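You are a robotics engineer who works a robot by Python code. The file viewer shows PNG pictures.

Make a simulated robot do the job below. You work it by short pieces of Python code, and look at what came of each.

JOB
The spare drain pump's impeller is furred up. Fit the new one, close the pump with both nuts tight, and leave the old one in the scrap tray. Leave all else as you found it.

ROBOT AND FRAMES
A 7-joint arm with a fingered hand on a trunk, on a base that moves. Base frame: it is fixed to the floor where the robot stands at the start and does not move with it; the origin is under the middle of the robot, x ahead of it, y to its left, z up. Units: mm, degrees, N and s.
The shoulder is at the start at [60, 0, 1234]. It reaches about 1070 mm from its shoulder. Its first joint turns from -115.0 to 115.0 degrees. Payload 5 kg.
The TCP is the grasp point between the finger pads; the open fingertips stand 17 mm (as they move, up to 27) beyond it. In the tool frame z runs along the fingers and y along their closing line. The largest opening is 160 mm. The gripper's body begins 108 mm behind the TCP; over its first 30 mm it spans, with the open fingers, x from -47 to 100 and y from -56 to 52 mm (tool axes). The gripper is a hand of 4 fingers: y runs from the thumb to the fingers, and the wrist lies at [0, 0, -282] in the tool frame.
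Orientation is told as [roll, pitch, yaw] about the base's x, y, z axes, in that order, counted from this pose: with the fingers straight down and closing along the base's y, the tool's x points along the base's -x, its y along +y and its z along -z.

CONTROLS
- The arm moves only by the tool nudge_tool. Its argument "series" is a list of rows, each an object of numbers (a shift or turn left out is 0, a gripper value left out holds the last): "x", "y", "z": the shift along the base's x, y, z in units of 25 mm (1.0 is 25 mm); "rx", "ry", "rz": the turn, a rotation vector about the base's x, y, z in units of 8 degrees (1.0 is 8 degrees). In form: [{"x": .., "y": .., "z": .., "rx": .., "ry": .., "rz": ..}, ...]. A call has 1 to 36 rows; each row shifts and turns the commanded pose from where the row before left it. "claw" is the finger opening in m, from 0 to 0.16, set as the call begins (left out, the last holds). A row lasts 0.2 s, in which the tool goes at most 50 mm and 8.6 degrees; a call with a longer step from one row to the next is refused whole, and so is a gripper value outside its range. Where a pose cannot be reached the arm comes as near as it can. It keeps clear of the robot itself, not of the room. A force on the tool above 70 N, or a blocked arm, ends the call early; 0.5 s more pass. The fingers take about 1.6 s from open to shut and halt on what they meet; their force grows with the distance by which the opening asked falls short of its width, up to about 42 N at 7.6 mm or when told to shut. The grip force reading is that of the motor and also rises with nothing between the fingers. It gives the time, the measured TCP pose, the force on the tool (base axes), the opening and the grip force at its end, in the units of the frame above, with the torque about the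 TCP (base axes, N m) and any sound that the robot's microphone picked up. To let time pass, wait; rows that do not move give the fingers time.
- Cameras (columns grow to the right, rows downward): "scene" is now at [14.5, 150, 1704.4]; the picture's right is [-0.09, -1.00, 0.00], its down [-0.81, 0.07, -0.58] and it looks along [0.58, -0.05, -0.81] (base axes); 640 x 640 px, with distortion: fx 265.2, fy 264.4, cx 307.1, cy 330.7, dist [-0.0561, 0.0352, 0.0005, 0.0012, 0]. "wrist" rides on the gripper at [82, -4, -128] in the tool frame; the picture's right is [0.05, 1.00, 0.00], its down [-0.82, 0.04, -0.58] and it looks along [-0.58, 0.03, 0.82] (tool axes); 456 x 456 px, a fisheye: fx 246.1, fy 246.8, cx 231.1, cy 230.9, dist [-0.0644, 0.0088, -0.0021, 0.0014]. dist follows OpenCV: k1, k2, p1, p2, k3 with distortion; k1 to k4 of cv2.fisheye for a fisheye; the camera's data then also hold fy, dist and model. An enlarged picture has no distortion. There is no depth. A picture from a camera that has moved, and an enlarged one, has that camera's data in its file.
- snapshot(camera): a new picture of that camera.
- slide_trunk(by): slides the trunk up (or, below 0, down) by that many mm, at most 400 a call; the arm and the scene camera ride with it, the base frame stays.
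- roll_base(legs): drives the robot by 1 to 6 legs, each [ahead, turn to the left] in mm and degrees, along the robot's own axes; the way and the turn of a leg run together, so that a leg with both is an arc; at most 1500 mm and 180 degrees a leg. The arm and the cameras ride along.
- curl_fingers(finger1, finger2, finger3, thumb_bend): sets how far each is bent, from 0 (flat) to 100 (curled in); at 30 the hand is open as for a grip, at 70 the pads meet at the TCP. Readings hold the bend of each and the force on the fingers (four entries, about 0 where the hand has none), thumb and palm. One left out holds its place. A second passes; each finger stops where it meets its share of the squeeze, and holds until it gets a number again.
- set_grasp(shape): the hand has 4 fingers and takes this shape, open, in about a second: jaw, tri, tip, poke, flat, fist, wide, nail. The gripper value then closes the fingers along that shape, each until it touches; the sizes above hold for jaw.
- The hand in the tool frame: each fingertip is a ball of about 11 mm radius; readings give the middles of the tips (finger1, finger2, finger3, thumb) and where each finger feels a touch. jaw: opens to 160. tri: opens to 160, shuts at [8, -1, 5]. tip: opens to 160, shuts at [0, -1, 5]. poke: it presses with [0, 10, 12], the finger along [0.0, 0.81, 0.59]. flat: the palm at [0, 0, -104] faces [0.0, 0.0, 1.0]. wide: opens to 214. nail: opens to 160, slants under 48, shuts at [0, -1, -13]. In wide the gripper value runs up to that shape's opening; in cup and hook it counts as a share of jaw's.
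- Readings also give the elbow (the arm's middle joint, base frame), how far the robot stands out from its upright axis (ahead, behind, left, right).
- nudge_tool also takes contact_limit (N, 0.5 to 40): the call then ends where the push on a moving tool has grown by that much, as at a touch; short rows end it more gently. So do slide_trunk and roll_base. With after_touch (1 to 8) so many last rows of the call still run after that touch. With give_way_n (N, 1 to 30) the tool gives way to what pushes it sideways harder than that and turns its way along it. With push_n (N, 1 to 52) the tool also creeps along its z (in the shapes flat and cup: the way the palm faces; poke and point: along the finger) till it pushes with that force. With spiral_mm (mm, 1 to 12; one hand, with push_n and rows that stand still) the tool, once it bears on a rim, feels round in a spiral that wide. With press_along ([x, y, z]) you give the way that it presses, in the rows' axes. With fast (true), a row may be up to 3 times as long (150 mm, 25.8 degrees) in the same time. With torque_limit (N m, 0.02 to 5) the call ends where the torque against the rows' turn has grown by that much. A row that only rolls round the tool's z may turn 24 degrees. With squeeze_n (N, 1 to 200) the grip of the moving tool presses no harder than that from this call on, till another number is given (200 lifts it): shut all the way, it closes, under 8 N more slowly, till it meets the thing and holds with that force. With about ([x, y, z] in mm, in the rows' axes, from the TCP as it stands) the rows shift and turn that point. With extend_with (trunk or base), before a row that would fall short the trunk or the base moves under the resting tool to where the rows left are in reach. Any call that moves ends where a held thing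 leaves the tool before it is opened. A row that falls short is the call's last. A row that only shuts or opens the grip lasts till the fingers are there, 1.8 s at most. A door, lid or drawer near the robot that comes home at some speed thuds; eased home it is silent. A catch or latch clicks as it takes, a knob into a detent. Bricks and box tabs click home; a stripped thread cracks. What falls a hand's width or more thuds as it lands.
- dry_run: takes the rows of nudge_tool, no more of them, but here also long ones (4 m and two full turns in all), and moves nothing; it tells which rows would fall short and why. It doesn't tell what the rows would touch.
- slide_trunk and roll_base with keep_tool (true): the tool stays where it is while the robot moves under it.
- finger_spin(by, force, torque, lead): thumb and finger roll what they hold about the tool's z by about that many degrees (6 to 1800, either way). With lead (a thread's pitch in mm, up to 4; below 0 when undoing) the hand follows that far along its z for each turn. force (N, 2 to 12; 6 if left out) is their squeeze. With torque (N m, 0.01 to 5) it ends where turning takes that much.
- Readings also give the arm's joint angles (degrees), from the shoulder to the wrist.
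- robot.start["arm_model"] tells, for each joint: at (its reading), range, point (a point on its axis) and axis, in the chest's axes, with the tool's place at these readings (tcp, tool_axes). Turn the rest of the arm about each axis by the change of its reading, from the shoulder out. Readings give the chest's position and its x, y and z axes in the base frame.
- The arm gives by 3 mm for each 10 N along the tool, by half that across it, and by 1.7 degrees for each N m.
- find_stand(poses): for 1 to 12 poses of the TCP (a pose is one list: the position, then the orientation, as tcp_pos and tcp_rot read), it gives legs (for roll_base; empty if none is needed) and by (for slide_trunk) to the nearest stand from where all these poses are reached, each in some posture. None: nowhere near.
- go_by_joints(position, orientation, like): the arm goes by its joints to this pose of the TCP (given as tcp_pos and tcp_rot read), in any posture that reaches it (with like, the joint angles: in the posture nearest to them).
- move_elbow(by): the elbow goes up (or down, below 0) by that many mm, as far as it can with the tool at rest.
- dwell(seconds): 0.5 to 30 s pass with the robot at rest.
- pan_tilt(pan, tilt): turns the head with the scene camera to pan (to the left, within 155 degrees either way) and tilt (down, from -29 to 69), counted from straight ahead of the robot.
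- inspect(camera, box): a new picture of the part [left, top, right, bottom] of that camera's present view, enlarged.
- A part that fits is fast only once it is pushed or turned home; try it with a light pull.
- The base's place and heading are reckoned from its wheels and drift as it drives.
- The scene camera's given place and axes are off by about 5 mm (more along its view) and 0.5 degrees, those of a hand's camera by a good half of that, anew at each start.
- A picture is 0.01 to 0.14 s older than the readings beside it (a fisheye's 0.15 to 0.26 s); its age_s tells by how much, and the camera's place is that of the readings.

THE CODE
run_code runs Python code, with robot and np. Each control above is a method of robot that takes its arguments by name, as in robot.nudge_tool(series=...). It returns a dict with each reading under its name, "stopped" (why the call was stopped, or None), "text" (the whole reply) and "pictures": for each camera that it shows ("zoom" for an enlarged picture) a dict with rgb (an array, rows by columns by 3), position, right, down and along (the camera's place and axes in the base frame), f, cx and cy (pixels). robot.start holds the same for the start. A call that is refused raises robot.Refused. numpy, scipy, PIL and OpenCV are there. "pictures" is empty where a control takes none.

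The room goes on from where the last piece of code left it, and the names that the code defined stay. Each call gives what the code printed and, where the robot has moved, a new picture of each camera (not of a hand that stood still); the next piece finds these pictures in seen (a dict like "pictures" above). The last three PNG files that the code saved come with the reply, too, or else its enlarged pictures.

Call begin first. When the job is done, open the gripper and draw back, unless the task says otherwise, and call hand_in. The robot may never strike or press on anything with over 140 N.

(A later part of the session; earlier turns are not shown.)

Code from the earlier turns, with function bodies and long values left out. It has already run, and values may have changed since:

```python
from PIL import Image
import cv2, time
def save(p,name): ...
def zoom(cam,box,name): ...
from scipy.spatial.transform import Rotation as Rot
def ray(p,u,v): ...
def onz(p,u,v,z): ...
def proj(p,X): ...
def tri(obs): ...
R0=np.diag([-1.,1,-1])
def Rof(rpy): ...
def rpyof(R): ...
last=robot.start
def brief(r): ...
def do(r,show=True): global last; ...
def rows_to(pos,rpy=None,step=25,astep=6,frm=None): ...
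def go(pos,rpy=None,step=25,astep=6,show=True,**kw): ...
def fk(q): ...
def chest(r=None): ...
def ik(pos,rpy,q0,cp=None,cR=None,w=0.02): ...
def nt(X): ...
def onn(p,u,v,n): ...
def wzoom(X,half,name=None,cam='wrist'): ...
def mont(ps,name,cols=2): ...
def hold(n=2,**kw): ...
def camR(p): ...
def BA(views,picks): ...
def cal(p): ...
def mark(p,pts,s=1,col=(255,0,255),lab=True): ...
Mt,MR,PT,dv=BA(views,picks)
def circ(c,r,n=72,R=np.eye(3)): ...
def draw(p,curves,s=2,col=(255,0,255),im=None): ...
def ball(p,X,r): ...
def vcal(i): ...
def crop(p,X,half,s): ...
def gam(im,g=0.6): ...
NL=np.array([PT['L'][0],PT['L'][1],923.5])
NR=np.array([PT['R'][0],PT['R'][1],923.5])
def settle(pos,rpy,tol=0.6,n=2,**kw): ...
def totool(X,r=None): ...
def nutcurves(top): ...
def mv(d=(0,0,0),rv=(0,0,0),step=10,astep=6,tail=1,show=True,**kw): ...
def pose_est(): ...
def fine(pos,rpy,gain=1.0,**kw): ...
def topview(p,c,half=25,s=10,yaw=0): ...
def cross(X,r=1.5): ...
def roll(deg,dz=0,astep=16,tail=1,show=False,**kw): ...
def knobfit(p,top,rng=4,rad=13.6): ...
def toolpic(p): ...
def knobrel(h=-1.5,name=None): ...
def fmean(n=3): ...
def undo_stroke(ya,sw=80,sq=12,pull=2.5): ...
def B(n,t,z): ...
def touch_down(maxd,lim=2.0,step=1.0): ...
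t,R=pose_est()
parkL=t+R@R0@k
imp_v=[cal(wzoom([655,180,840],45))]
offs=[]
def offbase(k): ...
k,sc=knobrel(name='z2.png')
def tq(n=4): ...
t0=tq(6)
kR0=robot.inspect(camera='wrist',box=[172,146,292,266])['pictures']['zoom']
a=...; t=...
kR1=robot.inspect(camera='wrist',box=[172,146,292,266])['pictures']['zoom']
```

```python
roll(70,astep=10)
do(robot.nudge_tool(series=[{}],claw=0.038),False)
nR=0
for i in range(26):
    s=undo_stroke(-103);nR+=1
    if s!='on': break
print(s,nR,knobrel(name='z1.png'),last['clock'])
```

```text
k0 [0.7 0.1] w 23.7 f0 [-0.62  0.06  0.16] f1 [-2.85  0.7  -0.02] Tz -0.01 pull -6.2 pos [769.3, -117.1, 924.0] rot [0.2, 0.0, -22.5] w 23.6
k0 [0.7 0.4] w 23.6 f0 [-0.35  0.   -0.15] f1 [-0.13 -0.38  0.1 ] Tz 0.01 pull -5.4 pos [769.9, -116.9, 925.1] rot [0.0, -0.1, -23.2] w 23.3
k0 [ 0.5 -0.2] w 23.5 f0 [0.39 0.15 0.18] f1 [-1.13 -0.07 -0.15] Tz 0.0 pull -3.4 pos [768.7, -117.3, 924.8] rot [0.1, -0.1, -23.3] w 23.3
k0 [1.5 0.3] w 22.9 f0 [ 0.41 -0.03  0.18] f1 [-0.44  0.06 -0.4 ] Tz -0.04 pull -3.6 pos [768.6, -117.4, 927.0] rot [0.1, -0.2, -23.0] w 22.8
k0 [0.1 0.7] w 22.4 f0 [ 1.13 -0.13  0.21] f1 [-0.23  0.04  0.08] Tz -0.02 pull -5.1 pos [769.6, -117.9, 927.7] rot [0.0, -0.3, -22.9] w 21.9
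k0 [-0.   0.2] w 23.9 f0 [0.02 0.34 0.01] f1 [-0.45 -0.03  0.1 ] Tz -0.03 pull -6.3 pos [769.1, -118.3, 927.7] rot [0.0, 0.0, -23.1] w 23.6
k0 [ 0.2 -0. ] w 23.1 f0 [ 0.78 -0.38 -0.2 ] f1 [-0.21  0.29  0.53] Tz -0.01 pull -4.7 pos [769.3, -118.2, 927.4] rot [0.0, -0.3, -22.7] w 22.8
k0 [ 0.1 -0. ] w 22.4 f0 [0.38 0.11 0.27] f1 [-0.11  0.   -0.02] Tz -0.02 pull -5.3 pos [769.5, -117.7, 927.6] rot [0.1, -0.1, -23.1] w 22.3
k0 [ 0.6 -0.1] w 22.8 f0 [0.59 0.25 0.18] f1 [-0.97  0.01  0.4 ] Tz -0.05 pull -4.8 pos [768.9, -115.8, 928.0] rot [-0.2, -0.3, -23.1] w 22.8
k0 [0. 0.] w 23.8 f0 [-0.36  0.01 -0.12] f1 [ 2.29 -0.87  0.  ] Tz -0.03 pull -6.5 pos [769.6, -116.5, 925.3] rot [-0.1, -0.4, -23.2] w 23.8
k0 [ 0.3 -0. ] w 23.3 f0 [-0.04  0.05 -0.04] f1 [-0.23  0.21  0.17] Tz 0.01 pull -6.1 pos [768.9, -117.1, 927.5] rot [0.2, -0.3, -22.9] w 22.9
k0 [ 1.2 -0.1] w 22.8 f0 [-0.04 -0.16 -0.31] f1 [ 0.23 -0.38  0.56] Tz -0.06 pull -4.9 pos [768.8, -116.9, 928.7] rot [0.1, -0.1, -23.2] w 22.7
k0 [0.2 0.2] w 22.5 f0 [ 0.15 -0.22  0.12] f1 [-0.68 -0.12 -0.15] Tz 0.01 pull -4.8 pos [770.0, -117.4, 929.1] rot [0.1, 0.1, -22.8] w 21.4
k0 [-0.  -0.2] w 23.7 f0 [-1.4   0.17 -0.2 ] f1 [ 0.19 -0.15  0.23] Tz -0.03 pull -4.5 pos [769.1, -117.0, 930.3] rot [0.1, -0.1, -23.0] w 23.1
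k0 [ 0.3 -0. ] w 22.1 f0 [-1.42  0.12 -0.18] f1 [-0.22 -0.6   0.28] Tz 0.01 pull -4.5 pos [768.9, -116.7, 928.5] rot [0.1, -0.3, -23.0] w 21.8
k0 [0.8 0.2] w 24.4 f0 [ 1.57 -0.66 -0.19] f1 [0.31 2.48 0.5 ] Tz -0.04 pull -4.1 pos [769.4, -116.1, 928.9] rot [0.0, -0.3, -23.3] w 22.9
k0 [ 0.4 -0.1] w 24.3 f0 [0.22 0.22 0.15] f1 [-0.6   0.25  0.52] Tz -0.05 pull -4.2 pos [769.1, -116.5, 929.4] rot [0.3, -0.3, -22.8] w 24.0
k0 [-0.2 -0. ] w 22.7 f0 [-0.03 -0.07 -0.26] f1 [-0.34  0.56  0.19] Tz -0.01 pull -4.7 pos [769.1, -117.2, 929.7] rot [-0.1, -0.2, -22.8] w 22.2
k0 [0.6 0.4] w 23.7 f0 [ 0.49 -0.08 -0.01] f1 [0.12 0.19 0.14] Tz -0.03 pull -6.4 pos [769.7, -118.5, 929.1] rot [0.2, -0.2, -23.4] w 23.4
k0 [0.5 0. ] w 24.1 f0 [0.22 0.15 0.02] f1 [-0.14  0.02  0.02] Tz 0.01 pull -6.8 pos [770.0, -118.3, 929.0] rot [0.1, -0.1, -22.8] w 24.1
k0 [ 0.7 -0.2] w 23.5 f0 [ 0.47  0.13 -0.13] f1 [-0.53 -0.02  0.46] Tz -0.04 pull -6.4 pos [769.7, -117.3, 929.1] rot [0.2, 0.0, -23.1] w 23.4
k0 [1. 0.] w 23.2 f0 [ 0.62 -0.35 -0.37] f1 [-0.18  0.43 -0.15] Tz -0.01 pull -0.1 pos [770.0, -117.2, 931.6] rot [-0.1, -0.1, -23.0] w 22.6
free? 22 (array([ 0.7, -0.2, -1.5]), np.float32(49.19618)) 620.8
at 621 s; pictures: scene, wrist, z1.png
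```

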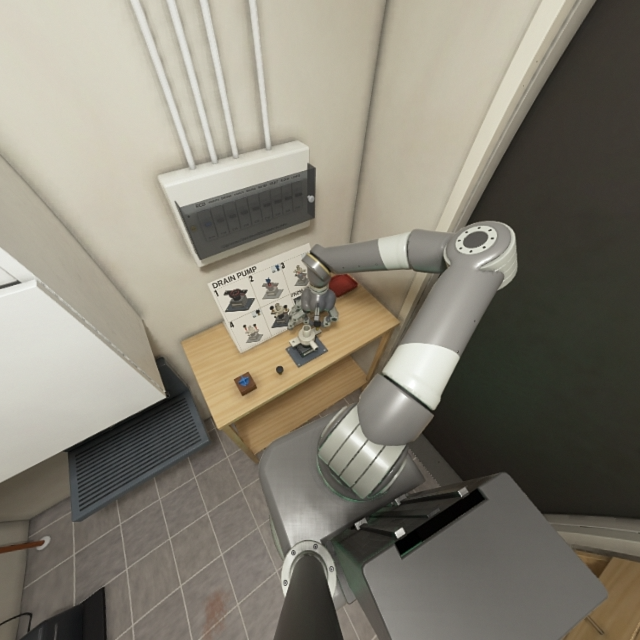

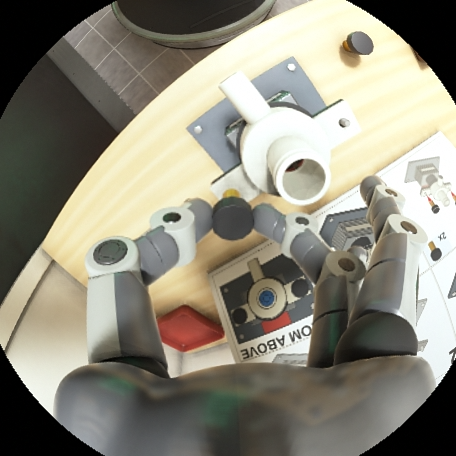

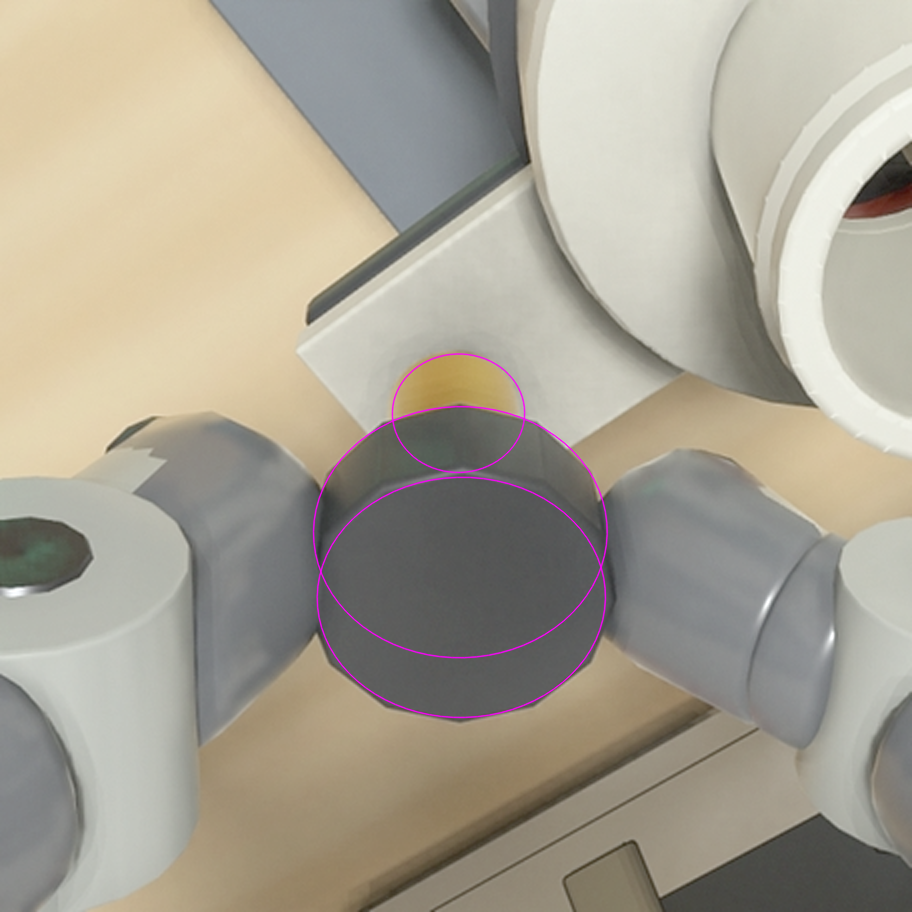

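```python
mv([0,0,12],step=3,contact_limit=4)
mv([0,0,30],step=8)
roll(-50,astep=8)
spotR=B(655,420,836)
go([spotR[0],spotR[1],965],[0,0,-73],step=15);print('elbow',nt(np.array(last['elbow'])))
fine(spotR+[0,0,14],[0,0,-73],contact_limit=3);print('elbow',nt(np.array(last['elbow'])))
print(knobrel())
f=touch_down(22)
print(knobrel(name='z1.png'))
```

```text
t 622.0 pos [769.1, -115.7, 944.1] rot [-0.1, -0.1, -23.0] F [0.0, 0.1, -0.6] T [-0.04, -0.02, -0.01] w 22.6 gf 12.1 stop None
t 623.3 pos [768.3, -116.4, 974.5] rot [-0.1, 0.0, -23.0] F [0.3, -0.7, -0.6] T [0.05, 0.01, 0.02] w 22.6 gf 11.9 stop None
t 627.2 pos [750.2, -206.3, 963.1] rot [0.4, -0.2, -73.2] F [-0.4, -0.3, -1.0] T [0.02, -0.03, 0.03] w 22.6 gf 12.3 stop None
elbow [ 303.09  456.06 1429.  ]
t 632.2 pos [751.8, -206.8, 850.5] rot [-0.1, 0.0, -73.2] F [-0.4, 0.0, -0.3] T [0.0, -0.03, -0.02] w 22.6 gf 11.4 stop None
elbow [ 339.82  483.74 1360.2 ]
(array([ 0.8, -0. , -1.5]), np.float32(17.996105))
t 636.7 pos [752.0, -206.3, 835.1] rot [-0.1, 0.0, -73.2] F [0.6, 0.8, 1.5] T [-0.01, -0.01, 0.01] w 23.1 gf 11.4 stop stopped in row 20: the force on the tool changed by as much as was asked; the commanded pose now lies on the row's line, as far along as the tool got
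mean f [ 0.41 -0.3   0.92] pos [752.0, -206.3, 835.1]
(array([ 1. , -0.5, -1.5]), np.float32(15.509228))
at 637 s; pictures: scene, wrist, z1.png
```

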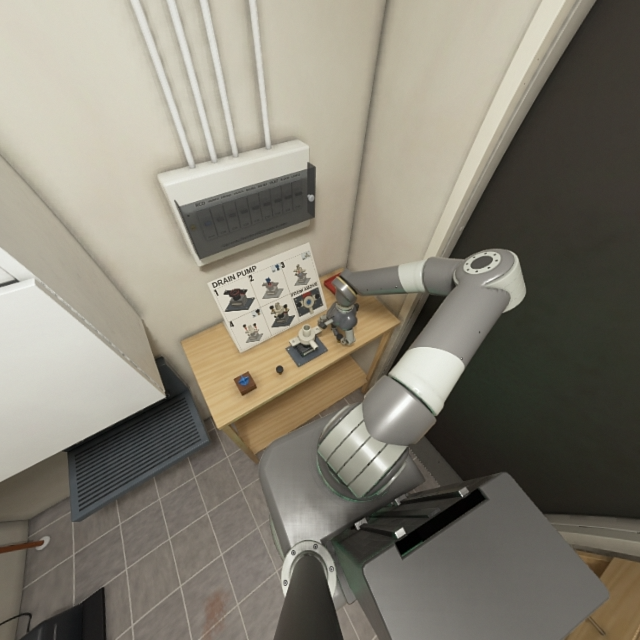

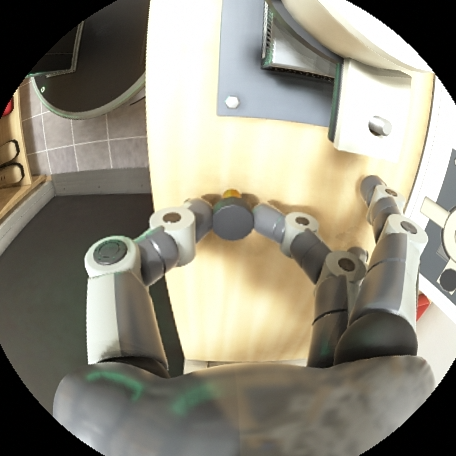

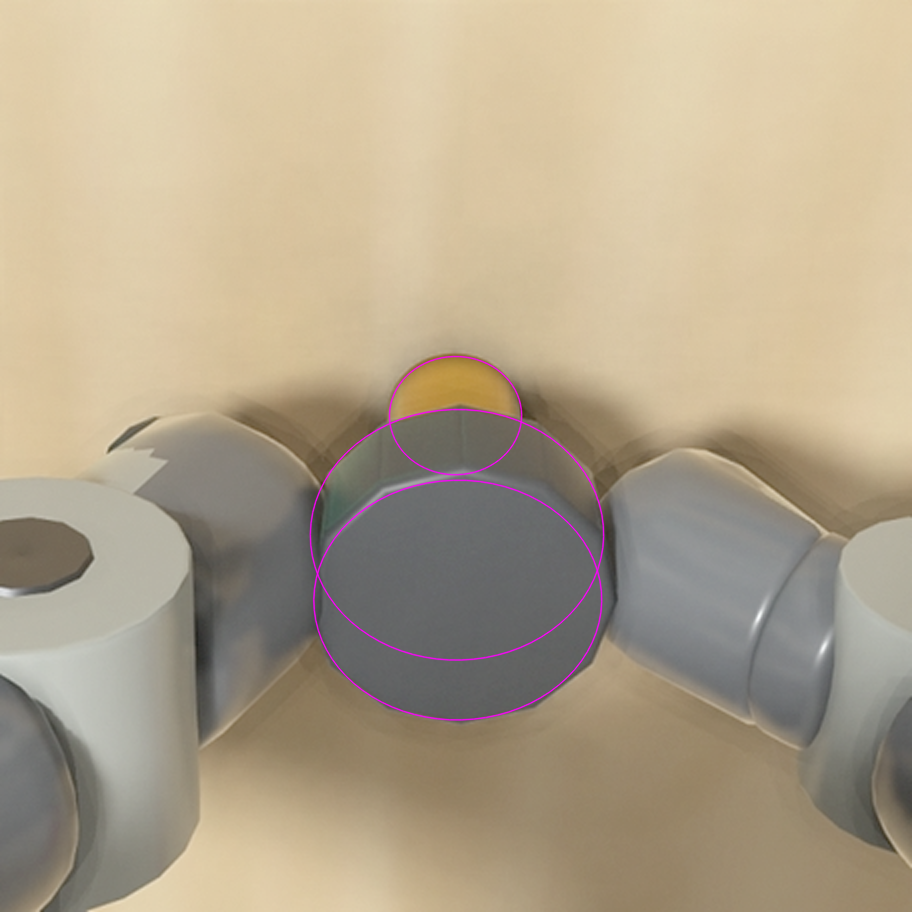

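```python
hold(3,squeeze_n=2)
hold(4,claw=0.044);brief(last)
hold(3)
k,sc=knobrel();t,R=pose_est()
parkR=t+R@R0@k;print(k,sc,'parkR top',parkR,t)
mv([0,0,40],step=8);mv([0,0,130],step=25)
IC=PT['I'].copy()
go([IC[0],IC[1],1000],[0,0,-72.7],claw=0.055)
hold(2)
cv=[cal(wzoom(IC-[0,0,50],75))]
Image.fromarray(draw(cv[0],[circ(IC,14),circ(np.r_[NL[:2],892],2.5),circ(np.r_[NR[:2],892],2.5)])).save('z1.png')
s=wzoom(IC-[0,0,60],45,'z2.png',cam='scene')
```

```text
t 640.2 pos [752.0, -206.3, 834.9] rot [-0.1, 0.0, -73.2] F [-0.5, 0.3, 0.4] T [-0.01, 0.02, -0.02] w 42.1 gf 0.0 stop None
[ 1.  -1.1 -1.5] 20.350697 parkR top [ 750.65 -207.47  833.15] [ 751.42 -206.2   834.64]
t 642.3 pos [750.4, -205.1, 875.3] rot [-0.1, 0.0, -73.2] F [0.5, 0.7, -0.4] T [0.01, 0.02, 0.01] w 42.1 gf 0.1 stop None
t 644.0 pos [751.3, -205.0, 1006.6] rot [-0.1, 0.0, -73.2] F [0.0, -0.3, 0.0] T [-0.02, 0.04, -0.03] w 42.4 gf 0.0 stop None
t 645.6 pos [745.2, -71.5, 997.3] rot [-0.3, -0.2, -72.6] F [0.2, -0.1, 0.3] T [0.0, -0.02, 0.05] w 53.2 gf 0.1 stop None
at 646 s; pictures: scene, wrist, z1.png, z2.png
```

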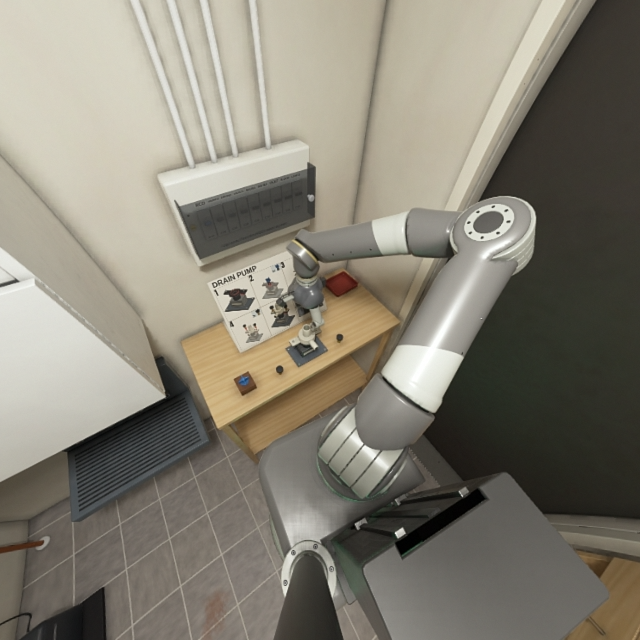

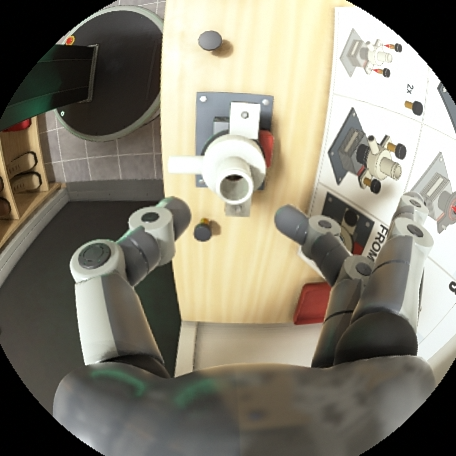

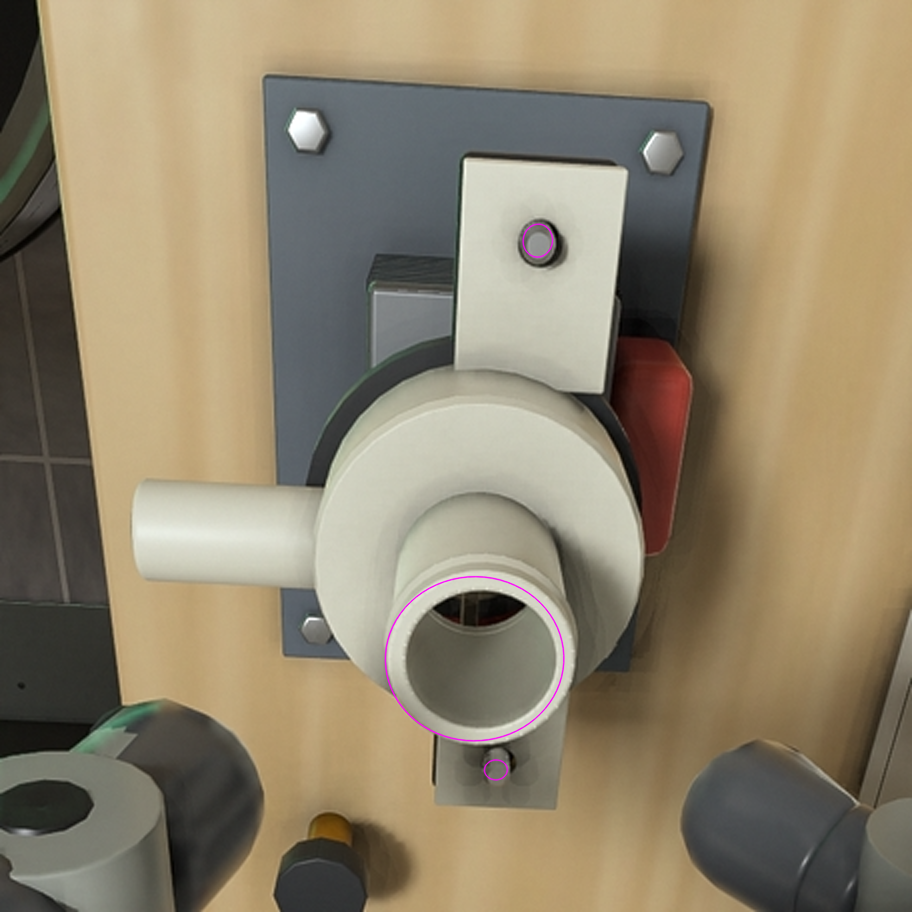

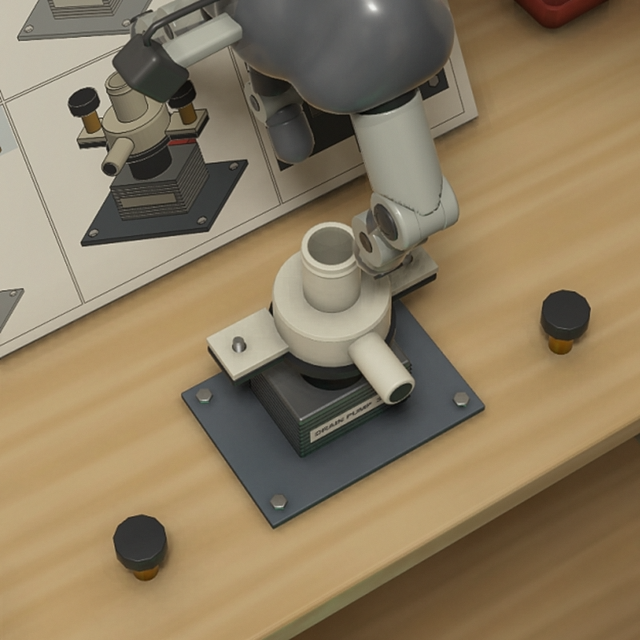

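```python
p=cv[0]
def ringfit(p,c,rad,rng=3,sign=1,arc=(0,360),n=90):
    g=cv2.GaussianBlur(gam(p['rgb']).astype(np.float32).mean(2),(0,0),0.8)
    a=np.radians(np.linspace(arc[0],arc[1],n));U=np.stack([np.cos(a),np.sin(a),0*a],1)
    def samp(X):
        uv=proj(p,X).astype(np.float32);return cv2.remap(g,uv[None,:,0],uv[None,:,1],cv2.INTER_LINEAR)[0]
    best=(-1e9,None);o=np.zeros(3)
    for st,r in ((0.5,rng),(0.1,0.5)):
        c0=o.copy()
        for dx in np.arange(-r,r+1e-6,st):
            for dy in np.arange(-r,r+1e-6,st):
                e=c0+[dx,dy,0]
                sc=np.clip(sign*(samp(c+e+U*(rad+0.5))-samp(c+e+U*(rad-0.5))),-20,50).mean()
                if sc>best[0]: best=(sc,e)
        o=best[1]
    return c+o,best[0]
for rad in (11,11.5,12,12.5): print(rad,ringfit(p,IC,rad))
IC2=ringfit(p,IC,12)[0]
yC=-72.7
fine([IC2[0],IC2[1],960],[0,0,yC],contact_limit=4)
fine([IC2[0],IC2[1],937],[0,0,yC],contact_limit=4)
def toolzoom(box):
    return toolpic(robot.inspect(camera='wrist',box=box)['pictures']['zoom'])
q=toolzoom([152,100,312,260+20])
t,R=pose_est()
c,sc=ringfit(q,np.array([0,0,948.3-t[2]]),12);print('inlet rel',c,sc,t)
Image.fromarray(draw(q,[circ(c,12)])).save('z1.png')
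```

```text
11 (array([747.34, -69.55, 948.26]), np.float32(28.104265))
11.5 (array([746.54, -69.75, 948.26]), np.float32(46.763905))
12 (array([746.24, -69.45, 948.26]), np.float32(49.062157))
12.5 (array([745.64, -69.75, 948.26]), np.float32(22.959063))
t 648.0 pos [745.2, -67.9, 960.3] rot [-0.1, 0.1, -72.7] F [0.0, 0.4, 0.6] T [0.01, -0.02, 0.02] w 53.2 gf 0.0 stop None
t 649.4 pos [746.6, -69.0, 935.9] rot [0.0, 0.1, -72.6] F [0.1, -0.5, 1.0] T [-0.02, 0.02, -0.01] w 53.2 gf 0.0 stop None
inlet rel [-2.8   0.5  12.25] 31.747952 [746.3  -69.25 936.05]
at 649 s; pictures: scene, wrist, z1.png
```

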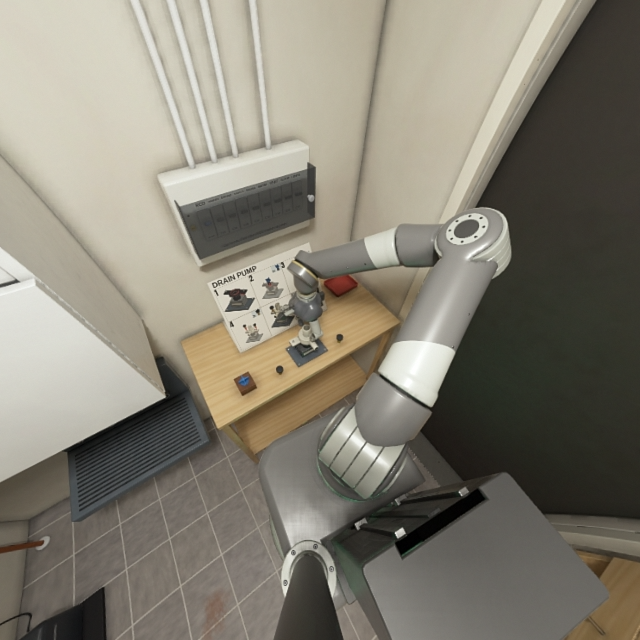

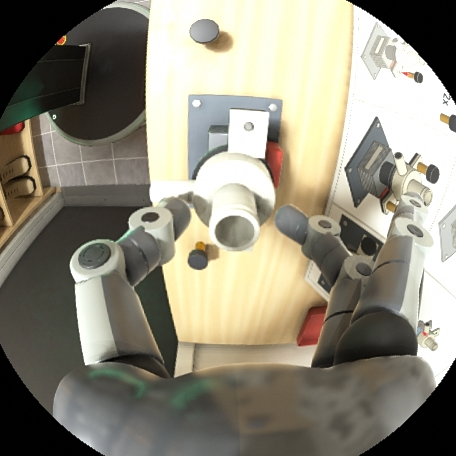

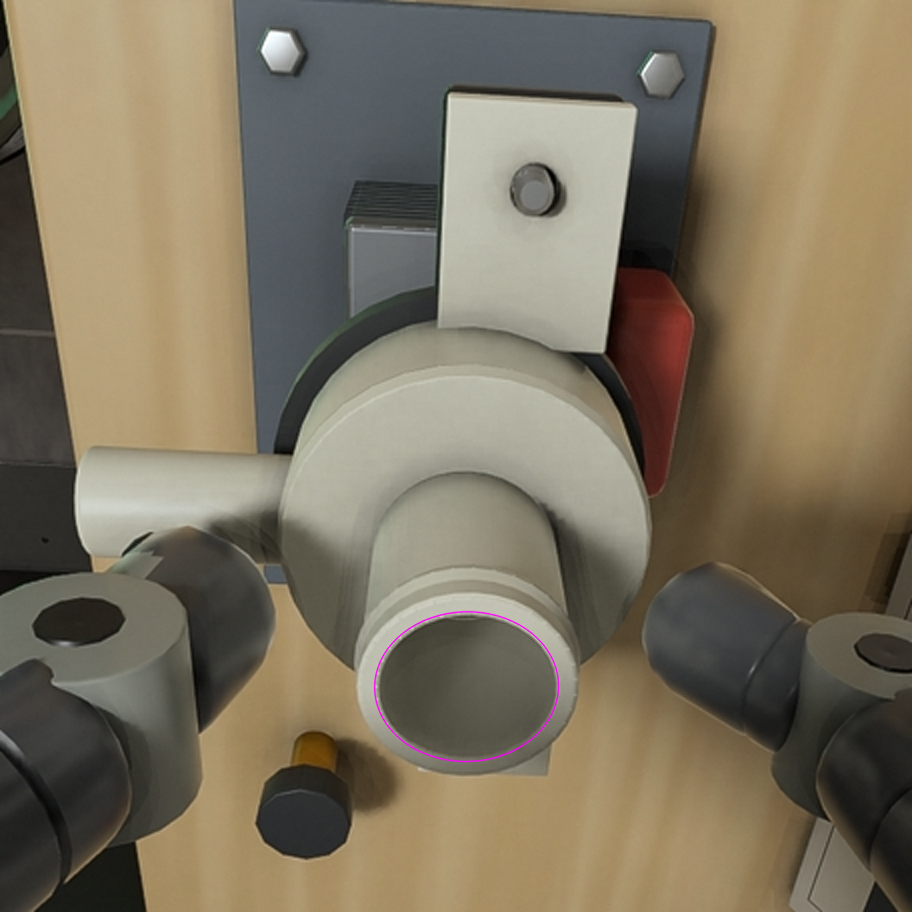

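```python
print('stud rel',onz(q,535/2-0.25,192/2-0.25,892-936.5),'expected',R0@R.T@(np.r_[NL[:2],892]-t))
print('bolt rel',onz(q,281/2,51/2,806.3-936.5),R0@R.T@(PT['bFL']-t))
for h in (8,9,10,11,12):
    for rad in (11.5,12): print(h,rad,ringfit(q,np.array([0,0,h]),rad,rng=4))
roll(90,astep=8,show=True)
q2=toolzoom([152,100,312,280])
for h in (8,9,10,11,12):
    for rad in (11.5,12): print(h,rad,ringfit(q2,np.array([0,0,h]),rad,rng=4))
save(q2,'z1.png')
roll(-90,astep=8,show=True)
```

```text
stud rel [-52.74   8.31 -44.5 ] expected [-51.55   7.25 -44.15]
bolt rel [ -60.67  -39.27 -130.2 ] [ -59.1   -40.74 -130.  ]
8 11.5 (array([0.1, 0.9, 8. ]), np.float32(31.932817))
8 12 (array([-0. ,  0.8,  8. ]), np.float32(39.885777))
9 11.5 (array([-0.5,  0.8,  9. ]), np.float32(35.73442))
9 12 (array([-0.8,  0.6,  9. ]), np.float32(39.781487))
10 11.5 (array([-1.2,  0.8, 10. ]), np.float32(38.34959))
10 12 (array([-1.4,  0.6, 10. ]), np.float32(39.081314))
11 11.5 (array([-1.9,  0.7, 11. ]), np.float32(39.459274))
11 12 (array([-2. ,  0.5, 11. ]), np.float32(36.98928))
12 11.5 (array([-2.7,  0.6, 12. ]), np.float32(39.89072))
12 12 (array([-2.6,  0.5, 12. ]), np.float32(33.001328))
t 652.2 pos [746.4, -70.8, 935.6] rot [0.2, -0.2, 17.5] F [0.2, 0.4, -0.5] T [-0.01, -0.01, 0.01] w 53.2 gf 0.0 stop None
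8 11.5 (array([2.2, 0.3, 8. ]), np.float32(25.789726))
8 12 (array([3. , 0.6, 8. ]), np.float32(32.36988))
9 11.5 (array([2. , 0.4, 9. ]), np.float32(27.048868))
9 12 (array([2.1, 0.5, 9. ]), np.float32(32.79652))
10 11.5 (array([ 1.4,  0.4, 10. ]), np.float32(28.9991))
10 12 (array([ 1.4,  0.5, 10. ]), np.float32(33.049534))
11 11.5 (array([ 0.8,  0.4, 11. ]), np.float32(30.709595))
11 12 (array([ 0.7,  0.5, 11. ]), np.float32(32.96676))
12 11.5 (array([ 0.1,  0.4, 12. ]), np.float32(31.938612))
12 12 (array([ 0.1,  0.4, 12. ]), np.float32(32.183357))
t 655.0 pos [746.3, -71.6, 936.0] rot [-0.1, -0.3, -72.7] F [0.2, -0.9, -0.6] T [0.0, -0.01, 0.02] w 53.2 gf 0.1 stop None
at 655 s; pictures: scene, wrist, z1.png
```

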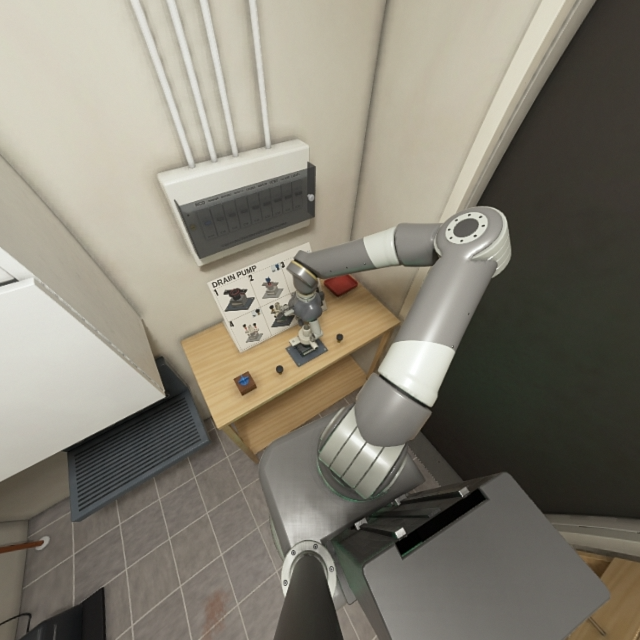

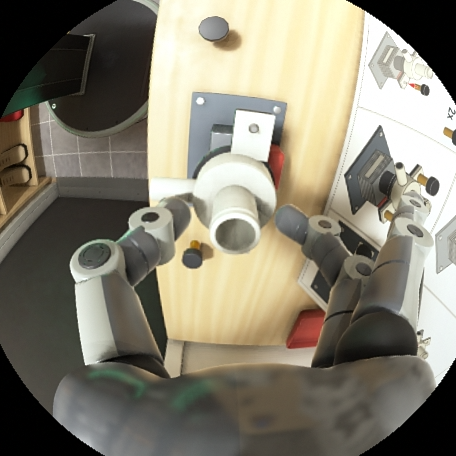

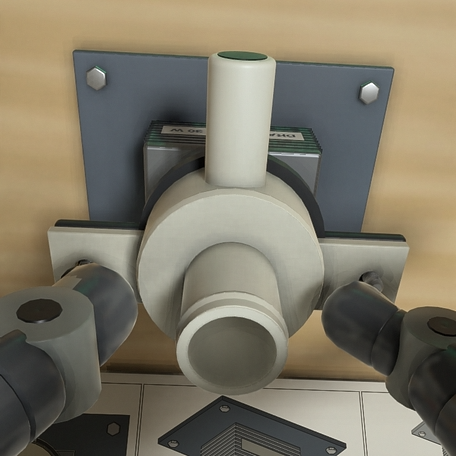

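```python
def toolzoom(box,w=3):
    if w: hold(w)
    return toolpic(robot.inspect(camera='wrist',box=box)['pictures']['zoom'])
CB=[152,100,312,280]
q=toolzoom(CB);t,R=pose_est();print(t,rpyof(R))
for h in (10,11,12): print(h,ringfit(q,np.array([0,0,h]),11.8,rng=4))
Image.fromarray(draw(q,[circ(R0@R.T@(np.r_[NL[:2],892]-t),2.5),circ(R0@R.T@(PT['bFL']-t),3),circ(R0@R.T@(PT['bBL']-t),3),circ(R0@R.T@(IC2-t),11.8)])).save('z1.png')
```

```text
[745.94 -70.52 935.84] [ -0.08  -0.3  -72.43]
10 (array([ 0.9,  1.2, 10. ]), np.float32(36.31359))
11 (array([-0. ,  1.1, 11. ]), np.float32(36.79499))
12 (array([-0.9,  0.9, 12. ]), np.float32(37.101753))
at 656 s; pictures: scene, wrist, z1.png
```

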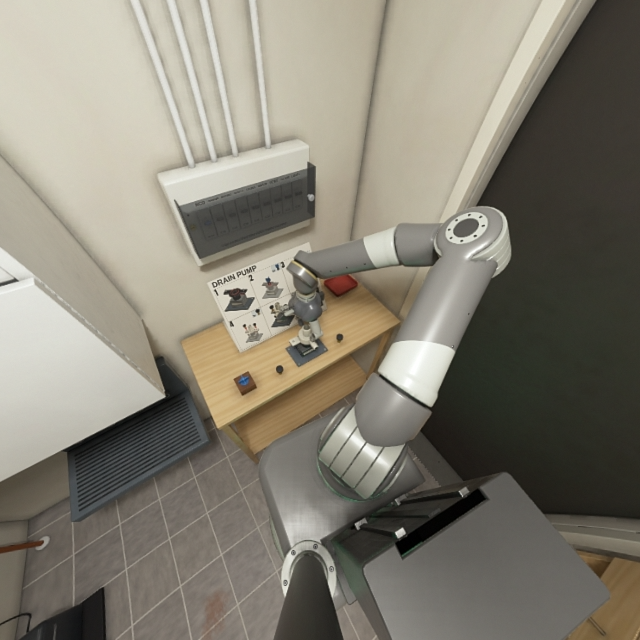

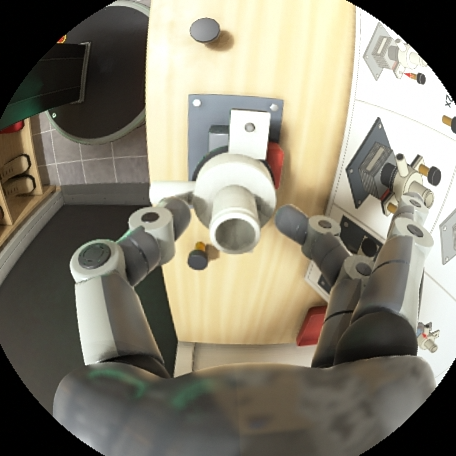

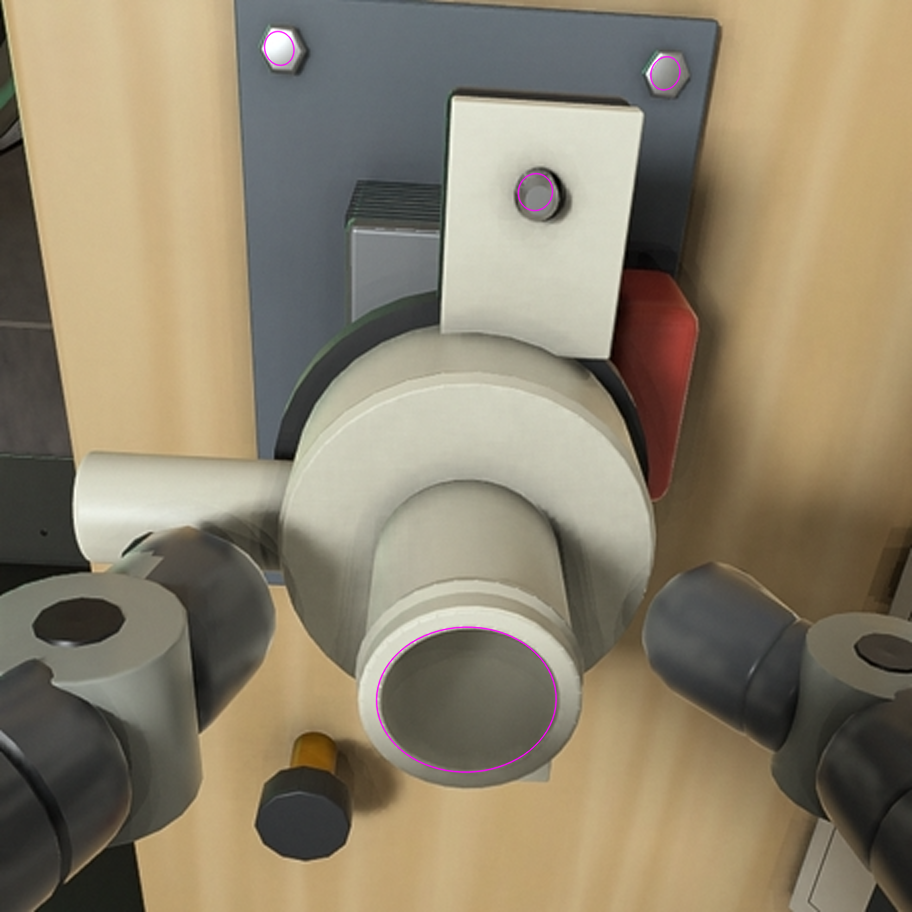

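```python
def tmv(dx,dy,dz=0,**kw):
    d=Rot.from_euler('z',last['tcp_rot'][2],degrees=True).apply([dx,dy,dz]);return mv(d,**kw)
tmv(-0.6,0.6)
f00=fmean(5)
do(robot.nudge_tool(series=[{}],claw=0.0,squeeze_n=22));print(fmean(4),last['touch'])
coverRef=toolzoom(CB);coverPose=pose_est();print(coverPose[0],rpyof(coverPose[1]))
mv([0,0,6],step=1.5,contact_limit=10);print(fmean(4))
c1=toolzoom(CB)
mont([coverRef,c1],'z1.png')
s=wzoom(IC-[0,0,60],30,'z2.png',cam='scene')
```

```text
t 656.1 pos [744.6, -69.9, 935.8] rot [0.0, -0.3, -72.4] F [-0.3, 0.8, 0.0] T [0.02, 0.01, -0.02] w 53.2 gf 0.0 stop None
t 659.1 pos [744.6, -69.9, 935.7] rot [0.0, -0.3, -72.4] F [1.7, 0.0, 0.2] T [0.01, -0.01, -0.01] w 22.9 gf 22.2 stop None
[-0.06 -0.06  0.  ] [None, [-0.3, 16.6, 5.8], None, [0.0, -13.1, 3.8]]
[745.   -69.4  935.97] [ -0.03  -0.32 -72.47]
t 662.5 pos [746.2, -70.6, 942.1] rot [0.0, -0.3, -72.4] F [-0.2, 0.5, -0.8] T [-0.01, 0.03, 0.01] w 22.9 gf 21.6 stop None
[ 0.31 -0.06 -0.65]
at 664 s; pictures: scene, wrist, z1.png, z2.png
```

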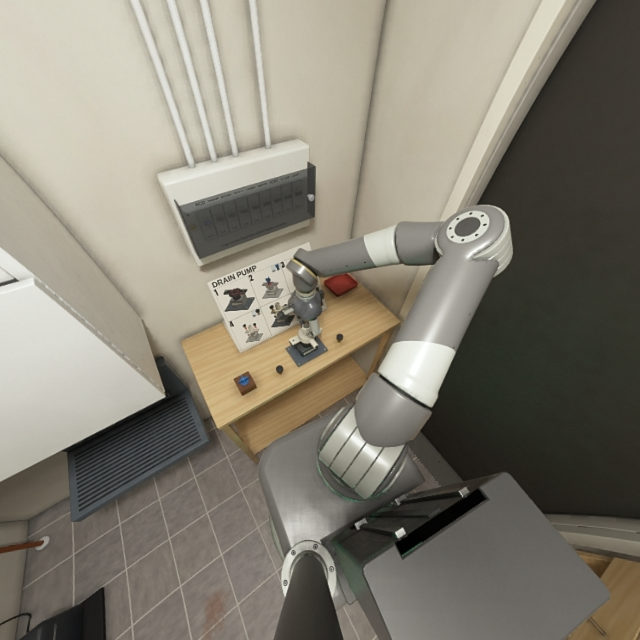

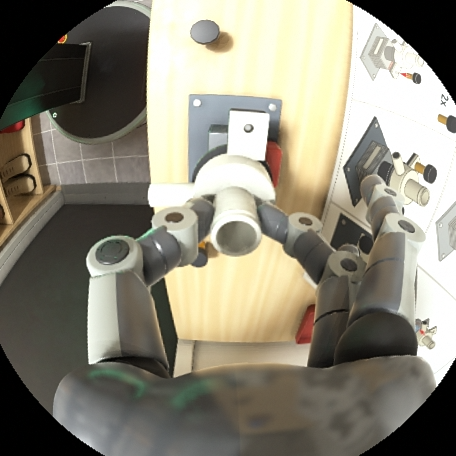

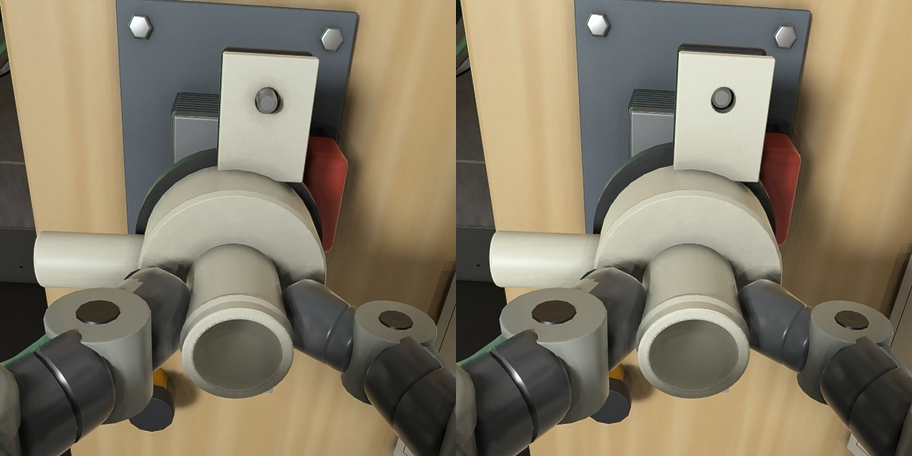

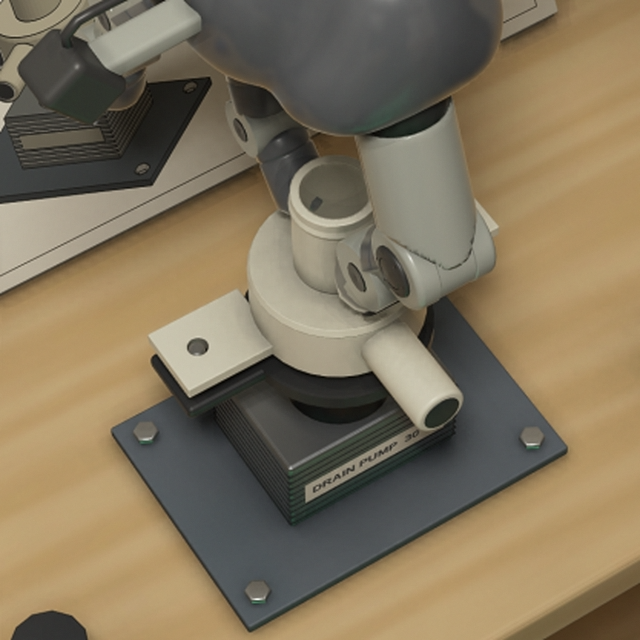

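```python
mv([0,0,14],step=2,contact_limit=6);hold(3)
coverRef20=toolzoom(CB)
mv([0,0,35],step=5,contact_limit=6);print(fmean(4))
s1=wzoom(IC-[0,0,45],30,cam='scene')
spotC=B(690,535,853)
go([spotC[0],spotC[1],990],[0,0,yC],step=15);print('elbow',nt(np.array(last['elbow'])))
fine(spotC+[0,0,15],[0,0,yC],contact_limit=3);print('elbow',nt(np.array(last['elbow'])))
c2=toolzoom(CB)
s2=wzoom(IC-[0,0,65],26,cam='scene')
mont([s1,s2],'z1.png');mont([coverRef20,c2],'z2.png')
```

```text
t 666.0 pos [746.8, -71.3, 956.5] rot [0.0, -0.3, -72.4] F [0.2, -0.3, 0.0] T [0.0, -0.03, 0.02] w 23.3 gf 22.2 stop None
t 669.2 pos [745.8, -70.7, 991.3] rot [0.0, -0.3, -72.4] F [-0.2, 0.4, -1.0] T [0.01, 0.0, 0.02] w 23.3 gf 22.4 stop None
[-0.1   0.07 -0.82]
t 674.0 pos [817.9, -305.2, 988.8] rot [-0.1, 0.2, -73.0] F [-0.7, 1.2, -0.6] T [0.04, 0.0, -0.01] w 23.2 gf 21.9 stop None
elbow [ 327.97  463.29 1410.5 ]
t 679.2 pos [816.4, -305.4, 868.4] rot [-0.1, 0.1, -73.0] F [-1.2, 0.5, -1.1] T [0.01, 0.03, -0.02] w 23.2 gf 22.2 stop None
elbow [ 347.78  486.11 1341.5 ]
at 680 s; pictures: scene, wrist, z1.png, z2.png
```

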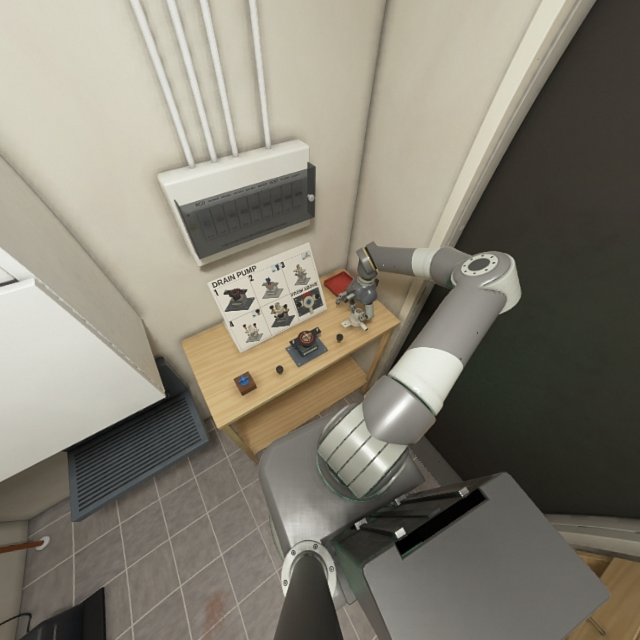

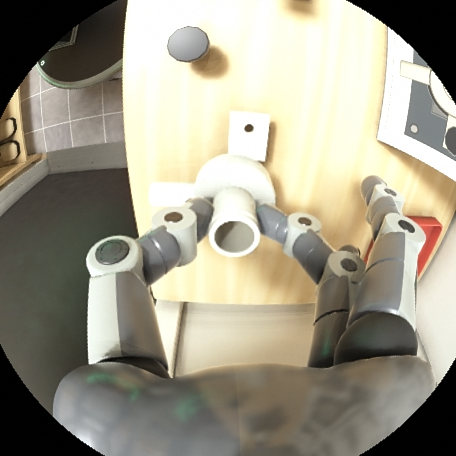

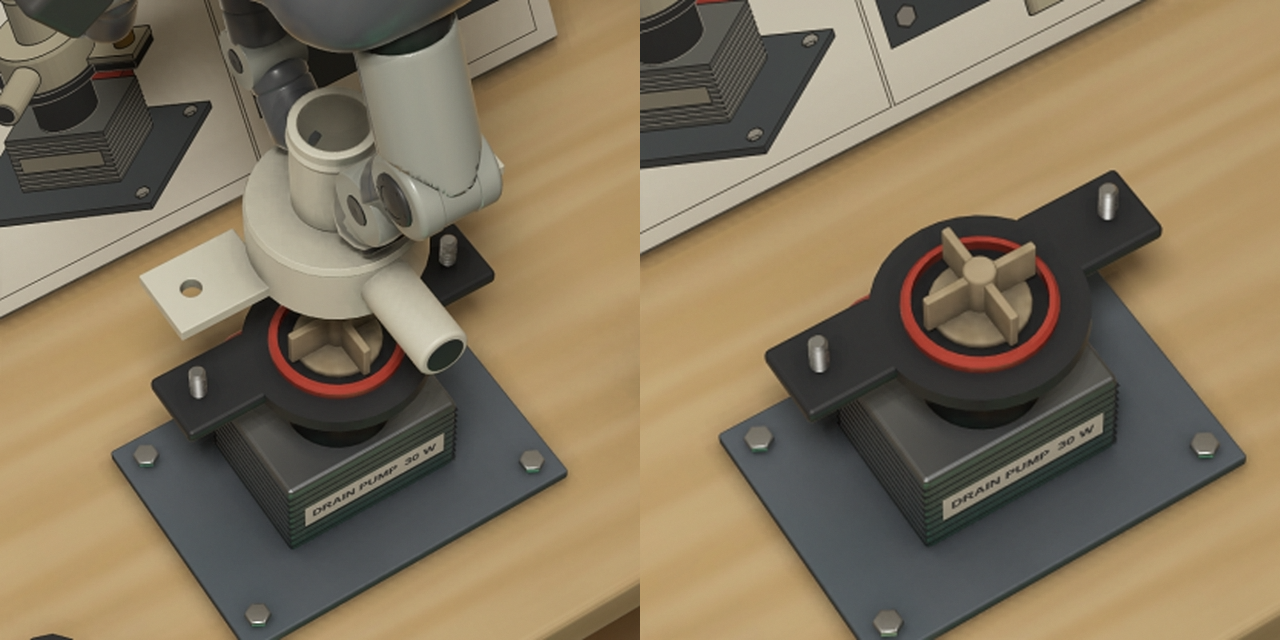

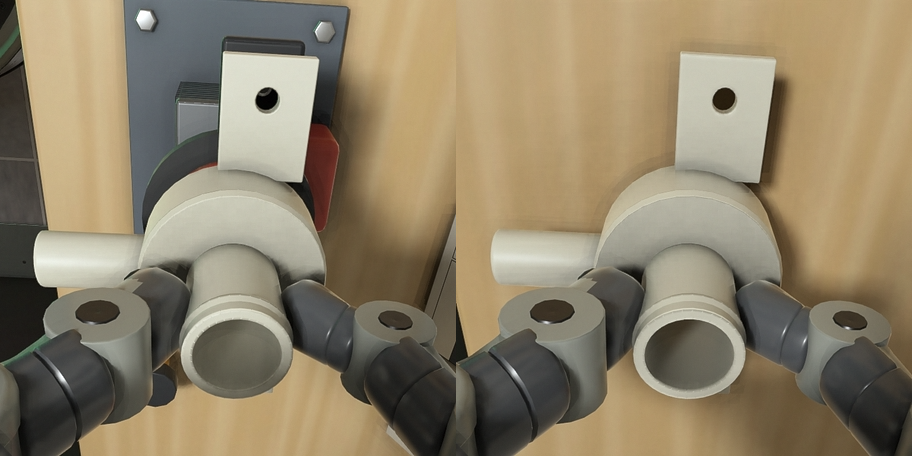

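```python
f=touch_down(24,lim=2.5)
hold(3,squeeze_n=2);hold(5,claw=0.055)
c3=toolzoom(CB);coverPark=pose_est();print(coverPark[0],rpyof(coverPark[1]))
mv([0,0,40],step=8);mv([0,0,90],step=25)
PC2=np.array([745.5,-70,890.])
ov=[]
go([745.5,-70,975],[0,0,yC],claw=0.07);hold(4);ov.append(cal(wzoom(PC2,50)))
go([745.5,-70,945],[0,0,17.3],astep=8);hold(4);ov.append(cal(wzoom(PC2,50)))
go([715.5,-80,935],[0,-25,17.3],astep=8);hold(4);ov.append(cal(wzoom(PC2,50)))
mont(ov+[c3],'z1.png')
```

```text
t 684.6 pos [818.4, -306.5, 850.2] rot [-0.1, 0.1, -73.0] F [-0.1, 0.1, 1.0] T [0.02, -0.03, -0.02] w 23.2 gf 22.6 stop stopped in row 21: the force on the tool changed by as much as was asked; the commanded pose now lies on the row's line, as far along as the tool got
mean f [-0.22  0.09  0.54] pos [818.4, -306.5, 850.2]
[ 818.3  -305.63  850.01] [ -0.12   0.03 -72.92]
t 690.5 pos [818.6, -305.3, 889.5] rot [0.1, -0.1, -72.9] F [0.9, -0.7, -0.2] T [0.0, 0.01, 0.0] w 54.5 gf 0.1 stop None
t 691.7 pos [817.2, -306.7, 979.5] rot [0.1, 0.0, -72.9] F [0.4, -0.7, -1.2] T [0.01, 0.01, -0.02] w 54.5 gf 0.1 stop None
t 694.2 pos [745.7, -67.7, 975.5] rot [-0.1, -0.1, -72.6] F [-0.4, 0.7, 0.1] T [0.04, 0.0, 0.03] w 69.4 gf 0.1 stop None
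t 697.9 pos [746.8, -70.4, 945.8] rot [0.1, 0.2, 17.3] F [-0.3, -0.1, 0.3] T [-0.01, 0.01, 0.0] w 69.4 gf 0.1 stop None
t 700.1 pos [715.0, -80.3, 933.7] rot [0.1, -24.8, 17.4] F [0.0, 0.4, -0.9] T [0.0, 0.0, -0.01] w 69.8 gf 0.1 stop None
at 701 s; pictures: scene, wrist, z1.png
```

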